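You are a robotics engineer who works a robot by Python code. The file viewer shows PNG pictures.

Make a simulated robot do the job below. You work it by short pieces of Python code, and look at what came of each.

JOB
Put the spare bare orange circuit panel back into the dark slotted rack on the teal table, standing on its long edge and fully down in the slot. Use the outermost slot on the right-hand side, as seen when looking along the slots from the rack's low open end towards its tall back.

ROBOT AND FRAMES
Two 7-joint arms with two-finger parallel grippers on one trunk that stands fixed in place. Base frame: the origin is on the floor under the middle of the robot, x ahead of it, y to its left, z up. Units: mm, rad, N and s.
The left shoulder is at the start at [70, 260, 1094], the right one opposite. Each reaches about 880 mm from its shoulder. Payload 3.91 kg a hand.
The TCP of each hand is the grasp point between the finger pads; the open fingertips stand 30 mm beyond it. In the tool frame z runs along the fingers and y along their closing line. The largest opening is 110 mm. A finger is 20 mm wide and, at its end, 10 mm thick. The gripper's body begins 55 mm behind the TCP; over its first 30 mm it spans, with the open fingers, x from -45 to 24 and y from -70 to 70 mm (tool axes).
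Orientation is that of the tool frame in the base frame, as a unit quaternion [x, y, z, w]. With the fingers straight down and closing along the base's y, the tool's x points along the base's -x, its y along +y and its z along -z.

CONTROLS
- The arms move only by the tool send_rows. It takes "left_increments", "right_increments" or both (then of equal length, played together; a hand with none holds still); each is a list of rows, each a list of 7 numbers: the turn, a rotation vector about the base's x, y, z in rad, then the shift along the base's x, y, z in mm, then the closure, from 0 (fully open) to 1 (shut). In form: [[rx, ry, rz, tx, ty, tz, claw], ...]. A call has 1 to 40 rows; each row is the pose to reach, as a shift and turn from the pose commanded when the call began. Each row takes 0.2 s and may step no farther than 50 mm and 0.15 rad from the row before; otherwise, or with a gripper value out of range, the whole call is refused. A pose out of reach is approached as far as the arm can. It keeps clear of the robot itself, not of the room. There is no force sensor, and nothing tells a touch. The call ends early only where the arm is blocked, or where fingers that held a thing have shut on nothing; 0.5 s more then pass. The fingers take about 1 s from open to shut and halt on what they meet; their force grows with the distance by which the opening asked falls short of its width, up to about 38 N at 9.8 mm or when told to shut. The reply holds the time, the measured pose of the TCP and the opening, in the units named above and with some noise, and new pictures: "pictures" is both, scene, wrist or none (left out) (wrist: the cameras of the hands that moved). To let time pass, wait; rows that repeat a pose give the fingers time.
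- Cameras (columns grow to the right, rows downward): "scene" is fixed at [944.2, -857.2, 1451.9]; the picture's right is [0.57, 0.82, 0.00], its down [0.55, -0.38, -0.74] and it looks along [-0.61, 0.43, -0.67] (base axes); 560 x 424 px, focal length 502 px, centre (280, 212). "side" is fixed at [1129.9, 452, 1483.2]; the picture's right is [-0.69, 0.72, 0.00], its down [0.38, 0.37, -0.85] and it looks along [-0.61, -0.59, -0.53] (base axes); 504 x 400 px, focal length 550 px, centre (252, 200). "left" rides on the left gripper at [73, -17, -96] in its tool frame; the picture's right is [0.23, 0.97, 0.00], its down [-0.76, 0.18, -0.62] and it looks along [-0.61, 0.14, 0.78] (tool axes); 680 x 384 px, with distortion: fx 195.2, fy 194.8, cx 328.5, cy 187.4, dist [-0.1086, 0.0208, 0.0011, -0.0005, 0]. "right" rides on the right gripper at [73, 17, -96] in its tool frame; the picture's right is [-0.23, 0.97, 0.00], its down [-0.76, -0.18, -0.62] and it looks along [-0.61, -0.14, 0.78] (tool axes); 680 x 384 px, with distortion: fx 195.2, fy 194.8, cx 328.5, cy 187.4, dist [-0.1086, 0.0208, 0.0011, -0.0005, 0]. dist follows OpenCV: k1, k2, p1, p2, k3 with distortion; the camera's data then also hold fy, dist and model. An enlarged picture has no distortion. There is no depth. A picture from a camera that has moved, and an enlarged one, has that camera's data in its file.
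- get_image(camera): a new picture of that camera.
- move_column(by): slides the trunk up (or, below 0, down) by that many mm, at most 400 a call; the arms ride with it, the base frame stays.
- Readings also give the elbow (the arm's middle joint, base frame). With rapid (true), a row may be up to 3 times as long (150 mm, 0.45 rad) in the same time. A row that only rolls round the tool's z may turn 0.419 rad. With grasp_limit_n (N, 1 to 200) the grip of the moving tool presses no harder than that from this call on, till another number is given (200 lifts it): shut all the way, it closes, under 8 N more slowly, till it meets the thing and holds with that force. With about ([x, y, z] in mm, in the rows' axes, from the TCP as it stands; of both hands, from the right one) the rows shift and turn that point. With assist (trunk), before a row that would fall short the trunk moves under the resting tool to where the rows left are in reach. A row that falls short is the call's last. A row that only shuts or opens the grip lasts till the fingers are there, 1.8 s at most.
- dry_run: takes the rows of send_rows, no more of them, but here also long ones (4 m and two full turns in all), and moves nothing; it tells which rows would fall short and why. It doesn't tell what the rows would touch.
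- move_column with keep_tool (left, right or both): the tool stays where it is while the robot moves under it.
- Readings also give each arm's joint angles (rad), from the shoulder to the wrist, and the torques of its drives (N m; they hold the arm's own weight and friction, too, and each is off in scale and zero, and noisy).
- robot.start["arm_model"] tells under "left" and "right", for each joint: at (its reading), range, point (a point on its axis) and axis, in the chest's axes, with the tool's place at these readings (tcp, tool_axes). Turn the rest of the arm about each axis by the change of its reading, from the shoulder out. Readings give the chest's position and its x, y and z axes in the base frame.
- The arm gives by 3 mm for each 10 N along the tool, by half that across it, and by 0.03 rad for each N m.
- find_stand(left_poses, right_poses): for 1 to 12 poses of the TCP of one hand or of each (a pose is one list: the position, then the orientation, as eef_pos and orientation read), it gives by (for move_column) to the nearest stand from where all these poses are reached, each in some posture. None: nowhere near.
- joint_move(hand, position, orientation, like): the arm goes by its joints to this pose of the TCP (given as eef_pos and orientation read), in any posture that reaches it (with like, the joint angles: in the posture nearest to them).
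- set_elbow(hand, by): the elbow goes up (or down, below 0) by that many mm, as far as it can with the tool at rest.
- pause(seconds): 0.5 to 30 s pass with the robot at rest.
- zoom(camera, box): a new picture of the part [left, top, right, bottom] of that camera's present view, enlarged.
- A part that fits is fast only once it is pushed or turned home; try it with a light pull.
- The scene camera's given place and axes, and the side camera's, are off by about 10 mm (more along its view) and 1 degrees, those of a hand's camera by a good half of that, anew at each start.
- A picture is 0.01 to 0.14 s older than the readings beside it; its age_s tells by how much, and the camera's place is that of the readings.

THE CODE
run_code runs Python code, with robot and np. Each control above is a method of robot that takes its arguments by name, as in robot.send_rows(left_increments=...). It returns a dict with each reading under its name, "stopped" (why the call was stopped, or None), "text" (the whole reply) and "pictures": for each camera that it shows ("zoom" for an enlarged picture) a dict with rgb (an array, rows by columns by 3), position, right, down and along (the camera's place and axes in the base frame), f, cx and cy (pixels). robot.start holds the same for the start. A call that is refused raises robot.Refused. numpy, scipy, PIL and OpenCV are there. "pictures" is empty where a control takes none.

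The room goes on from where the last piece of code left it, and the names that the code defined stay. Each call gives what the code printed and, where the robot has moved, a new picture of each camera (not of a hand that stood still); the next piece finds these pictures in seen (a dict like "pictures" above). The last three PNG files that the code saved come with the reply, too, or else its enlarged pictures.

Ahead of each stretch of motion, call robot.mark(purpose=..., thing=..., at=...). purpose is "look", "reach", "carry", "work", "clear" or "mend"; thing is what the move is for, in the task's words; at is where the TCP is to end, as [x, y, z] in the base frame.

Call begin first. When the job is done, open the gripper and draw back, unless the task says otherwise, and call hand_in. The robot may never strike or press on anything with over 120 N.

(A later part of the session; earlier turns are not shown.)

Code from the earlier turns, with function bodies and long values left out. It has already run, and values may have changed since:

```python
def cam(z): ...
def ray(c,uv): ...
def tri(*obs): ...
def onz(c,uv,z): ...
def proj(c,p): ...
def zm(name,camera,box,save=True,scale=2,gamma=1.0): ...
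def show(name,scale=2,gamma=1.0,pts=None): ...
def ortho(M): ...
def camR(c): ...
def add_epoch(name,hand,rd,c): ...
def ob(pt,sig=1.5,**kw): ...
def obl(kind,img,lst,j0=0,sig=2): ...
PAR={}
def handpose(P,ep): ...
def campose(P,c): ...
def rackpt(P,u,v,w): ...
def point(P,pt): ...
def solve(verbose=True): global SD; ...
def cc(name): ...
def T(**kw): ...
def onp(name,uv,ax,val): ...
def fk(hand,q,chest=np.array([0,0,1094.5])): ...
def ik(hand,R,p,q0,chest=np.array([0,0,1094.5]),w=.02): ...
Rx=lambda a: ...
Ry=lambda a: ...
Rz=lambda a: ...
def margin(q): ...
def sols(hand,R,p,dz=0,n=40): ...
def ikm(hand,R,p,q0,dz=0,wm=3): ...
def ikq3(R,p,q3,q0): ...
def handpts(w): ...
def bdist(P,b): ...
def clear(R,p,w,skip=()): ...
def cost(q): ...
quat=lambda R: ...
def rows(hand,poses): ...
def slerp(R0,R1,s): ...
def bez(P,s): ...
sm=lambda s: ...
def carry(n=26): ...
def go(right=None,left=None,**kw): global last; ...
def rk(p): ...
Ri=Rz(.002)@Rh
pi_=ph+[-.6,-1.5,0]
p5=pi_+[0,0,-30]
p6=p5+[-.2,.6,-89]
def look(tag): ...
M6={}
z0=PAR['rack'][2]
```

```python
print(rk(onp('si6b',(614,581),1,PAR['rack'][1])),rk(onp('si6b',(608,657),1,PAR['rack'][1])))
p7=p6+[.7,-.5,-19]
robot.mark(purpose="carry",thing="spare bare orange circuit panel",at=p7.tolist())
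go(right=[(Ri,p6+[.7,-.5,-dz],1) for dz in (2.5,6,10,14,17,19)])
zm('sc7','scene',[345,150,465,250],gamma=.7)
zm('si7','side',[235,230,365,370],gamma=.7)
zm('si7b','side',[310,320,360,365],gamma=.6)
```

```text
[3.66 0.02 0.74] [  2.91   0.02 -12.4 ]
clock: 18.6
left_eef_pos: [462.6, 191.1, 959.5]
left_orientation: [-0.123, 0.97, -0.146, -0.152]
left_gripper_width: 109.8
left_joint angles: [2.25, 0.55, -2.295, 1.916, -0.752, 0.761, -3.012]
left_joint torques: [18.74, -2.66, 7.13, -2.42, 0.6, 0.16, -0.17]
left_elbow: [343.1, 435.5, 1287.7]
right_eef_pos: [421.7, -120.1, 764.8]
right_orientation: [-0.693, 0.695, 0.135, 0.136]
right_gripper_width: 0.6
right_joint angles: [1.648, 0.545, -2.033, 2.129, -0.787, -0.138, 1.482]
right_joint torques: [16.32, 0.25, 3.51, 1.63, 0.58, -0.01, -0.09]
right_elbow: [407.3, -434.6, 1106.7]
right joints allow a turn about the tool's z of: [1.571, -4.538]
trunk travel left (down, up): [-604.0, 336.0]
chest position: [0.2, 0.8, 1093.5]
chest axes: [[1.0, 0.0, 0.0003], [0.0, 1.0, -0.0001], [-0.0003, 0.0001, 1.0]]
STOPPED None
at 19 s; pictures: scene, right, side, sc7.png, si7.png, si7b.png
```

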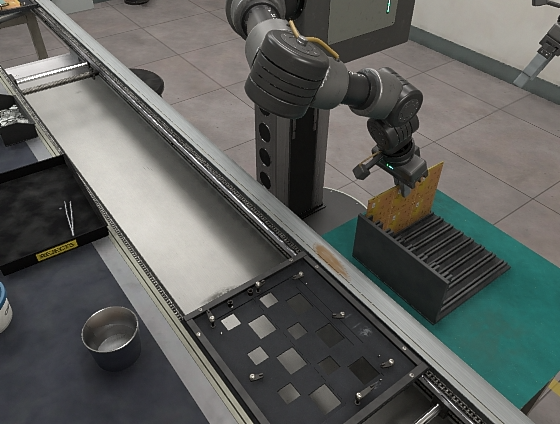

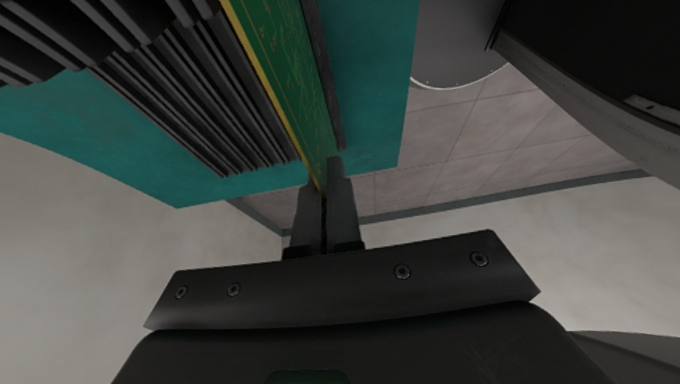

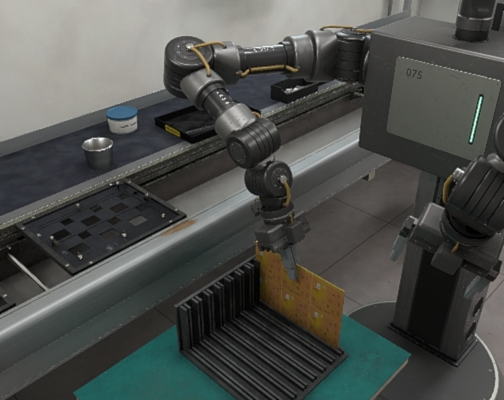

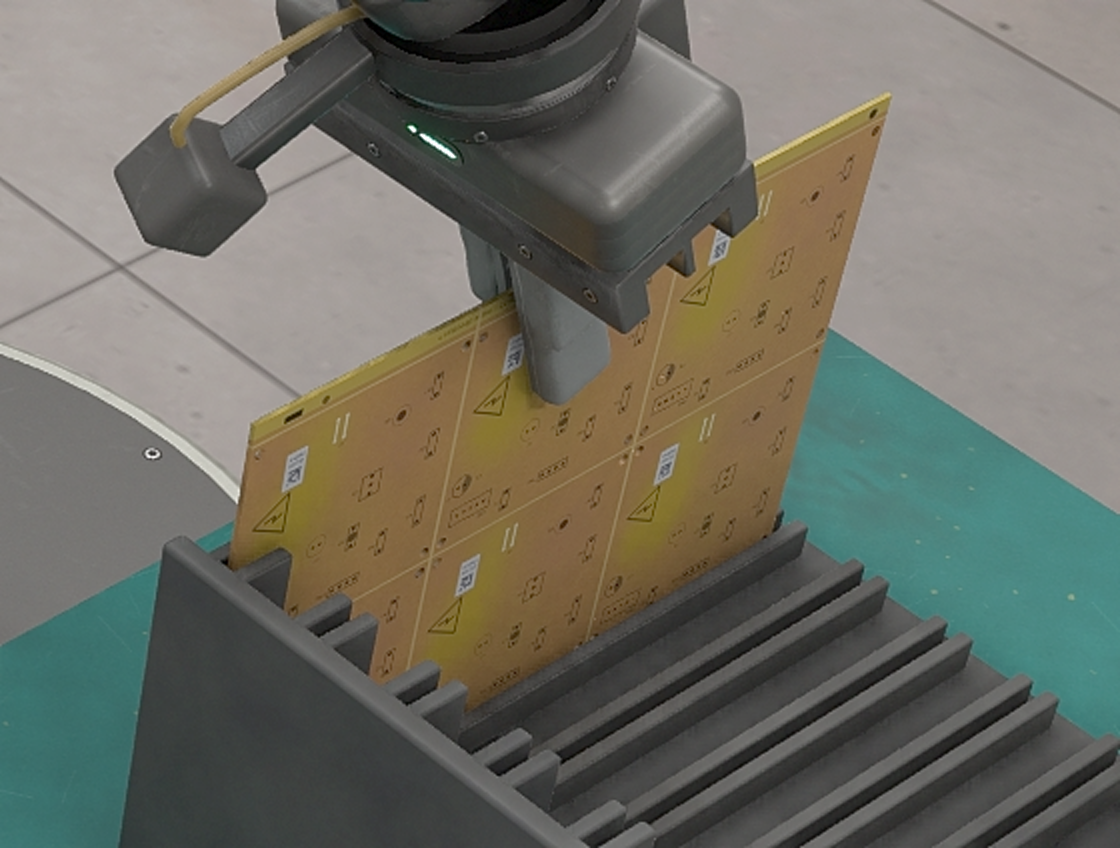

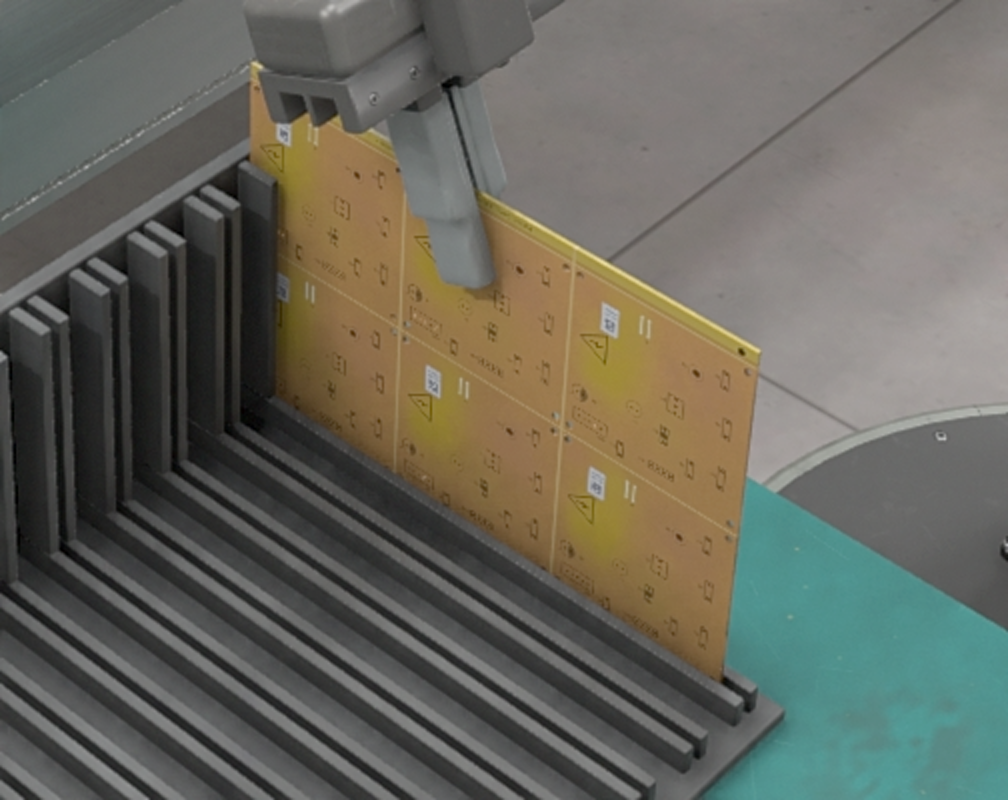

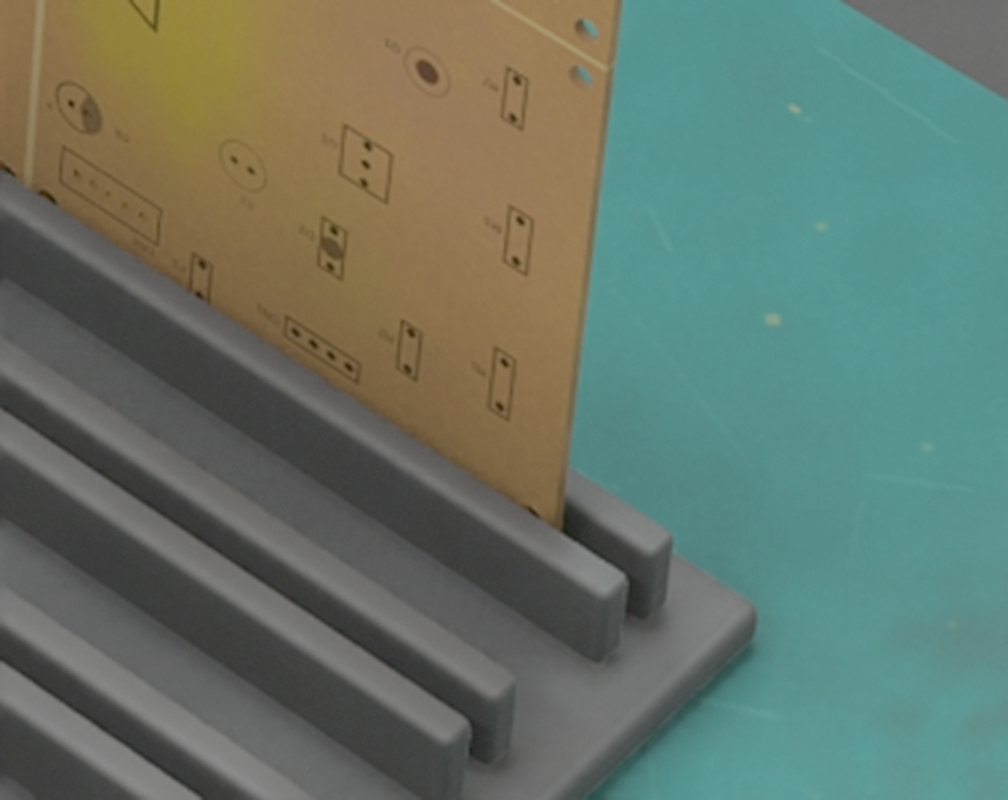

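```python
M7={}
for nm,kw in dict(C=dict(sc7=(891,97),si7=(758,351)),B=dict(sc7=(253,424),si7=(251,63)),X1=dict(sc7=(432,555),si7=(400,328)),X2=dict(sc7=(634,444),si7=(561,428))).items():
    p,e=T(**kw);M7[nm]=p;print(nm,rk(p),e,rk(p)-rk(M6[nm]))
```

```text
C [  1.69 -10.84 157.21] [0.53 0.53] [  1.97  -1.97 -16.4 ]
B [   0.77 -246.01  157.43] [0.3 0.3] [  1.56  -1.96 -16.34]
X1 [   1.54 -166.92   73.95] [0.08 0.08] [  1.6   -1.39 -16.46]
X2 [  1.72 -88.78  73.55] [0.06 0.06] [  1.67  -2.14 -16.78]
at 19 s; pictures: none, as the robot has not moved
```

```python
print('rib foot',rk(T(si6b=(608,657),l6b=(843,620))[0]),rk(T(si6b=(654,613),l6b=(876,551))[0]))
p8=p7+[0,-45,125]
robot.mark(purpose="clear",thing="spare bare orange circuit panel",at=p8.tolist())
go(right=[(Ri,p7,.6)]+[(Ri,p7+(p8-p7)*sm(s),.6*(1-min(1,1.5*s))) for s in np.linspace(0,1,8)[1:]])
zm('sc8','scene',[345,150,465,250],gamma=.7)
zm('si8','side',[235,230,365,370],gamma=.7)
zm('l8','left',[150,5,315,115],gamma=.6)['ep']='L4'
```

```text
rib foot [  4.43   0.4  -10.41] [ -4.55   0.47 -10.22]
clock: 21.2
left_eef_pos: [463.0, 190.9, 959.3]
left_orientation: [-0.123, 0.97, -0.146, -0.152]
left_gripper_width: 109.8
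left_joint angles: [2.25, 0.55, -2.295, 1.916, -0.752, 0.759, -3.012]
left_joint torques: [19.26, -2.74, 6.93, -2.54, 0.58, 0.17, -0.15]
left_elbow: [344.7, 440.4, 1287.8]
right_eef_pos: [421.5, -163.1, 887.8]
right_orientation: [0.695, -0.693, -0.135, -0.135]
right_gripper_width: 109.7
right_joint angles: [1.95, 0.702, -1.965, 2.26, -0.892, 0.141, 1.571]
right_joint torques: [17.09, -1.96, 5.21, -0.73, 0.79, 0.23, 0.01]
right_elbow: [359.2, -482.5, 1197.1]
right joints allow a turn about the tool's z of: [1.396, -4.538]
trunk travel left (down, up): [-604.0, 336.0]
chest position: [0.9, -0.3, 1094.7]
chest axes: [[1.0, 0.0, -0.0002], [0.0, 1.0, 0.0001], [0.0002, -0.0001, 1.0]]
STOPPED None
at 21 s; pictures: scene, right, side, sc8.png, si8.png, l8.png
```

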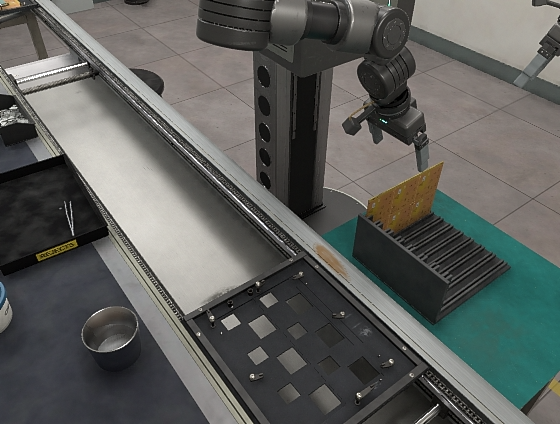

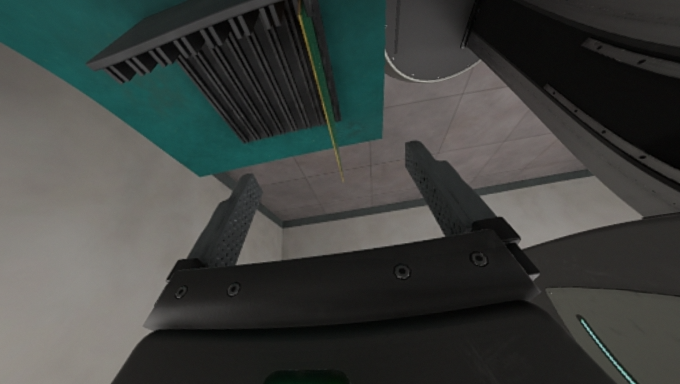

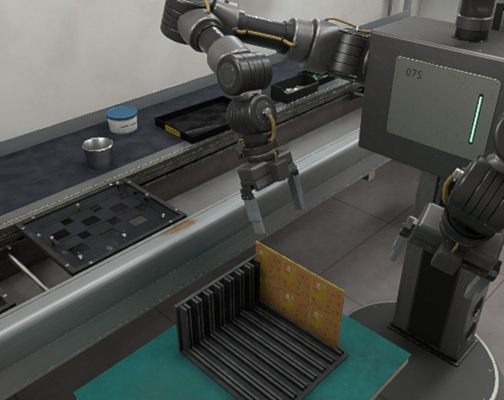

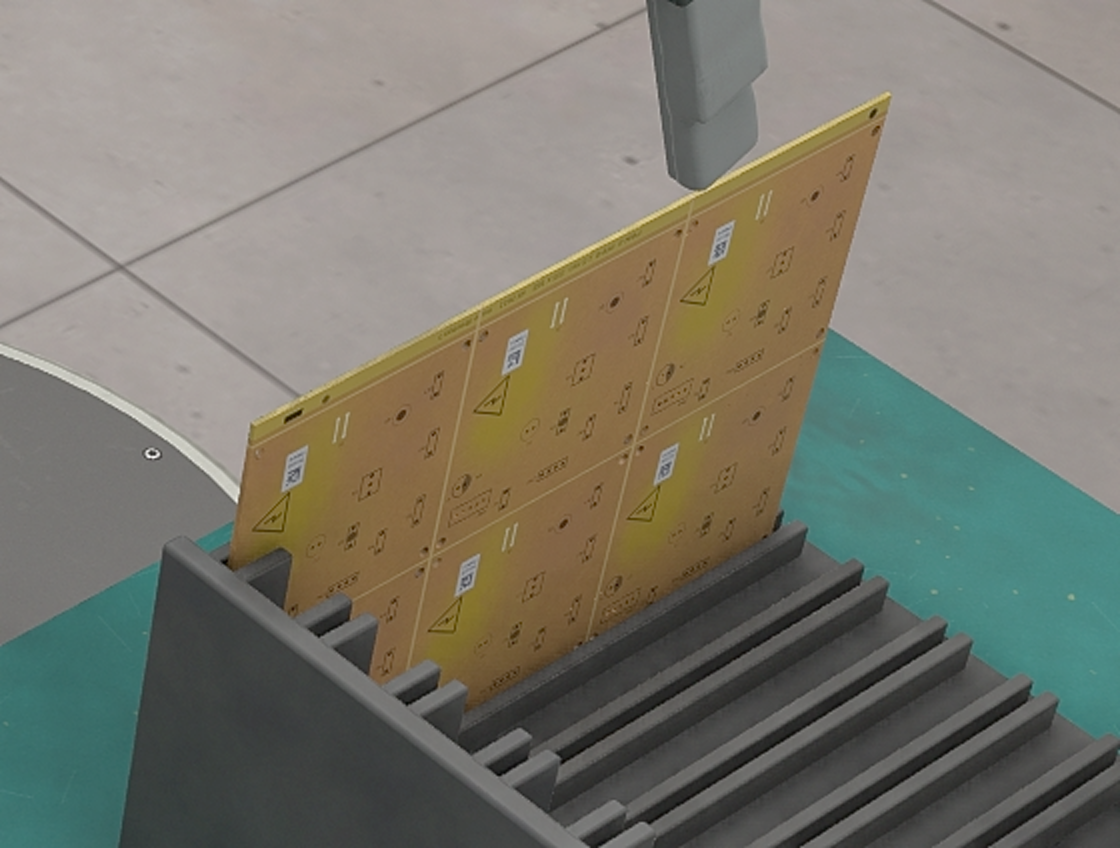

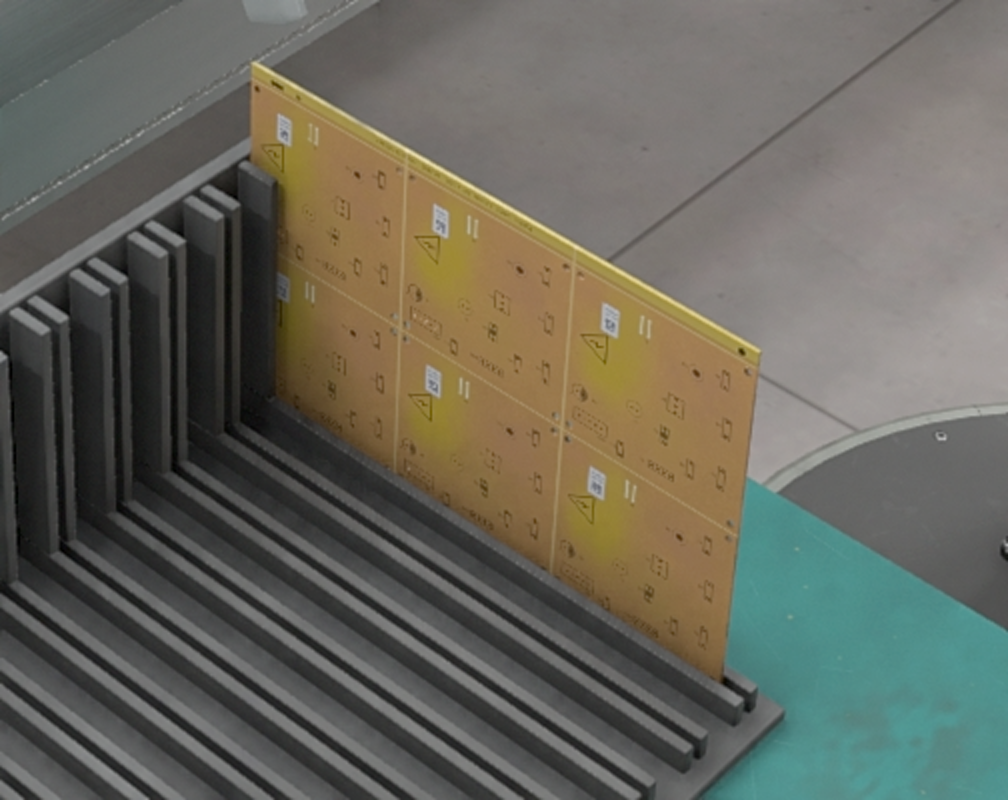

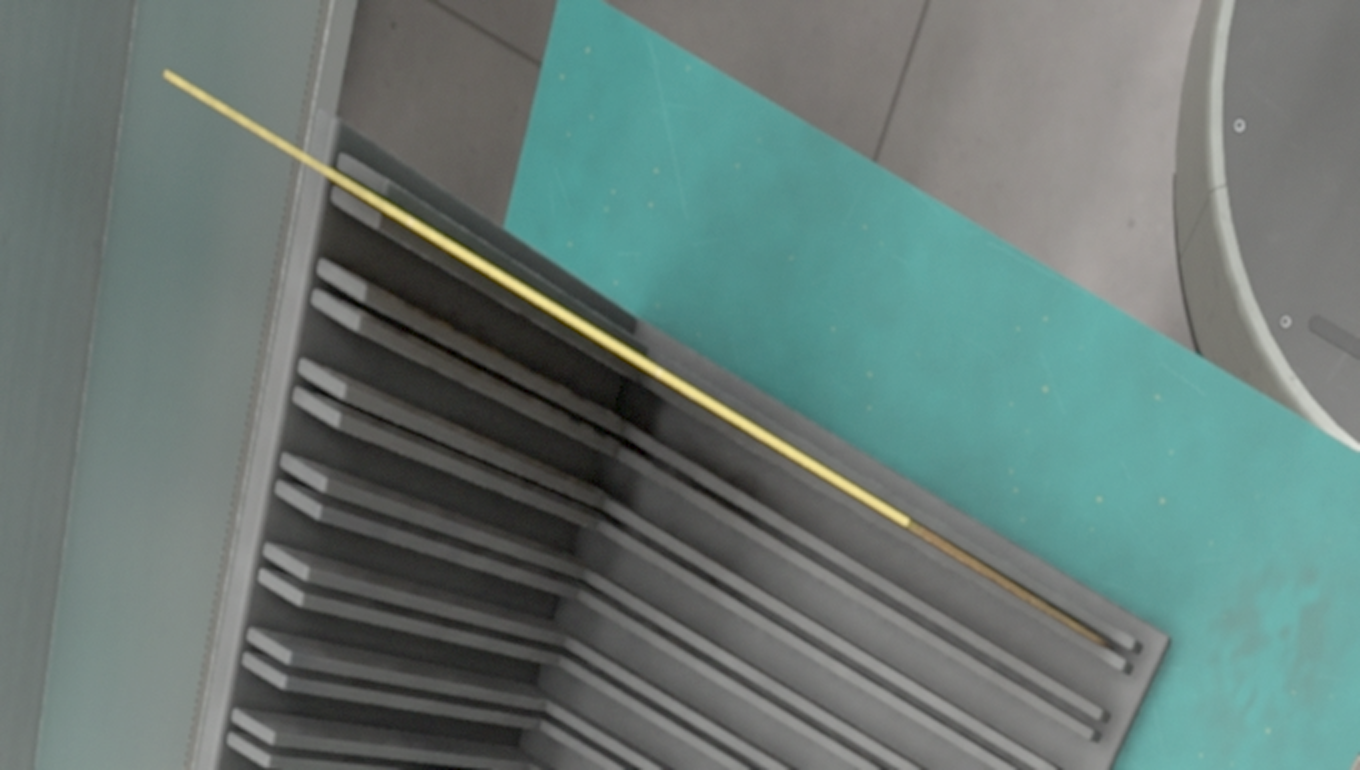

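Request:
hand_in()

```text
Handed in.
```

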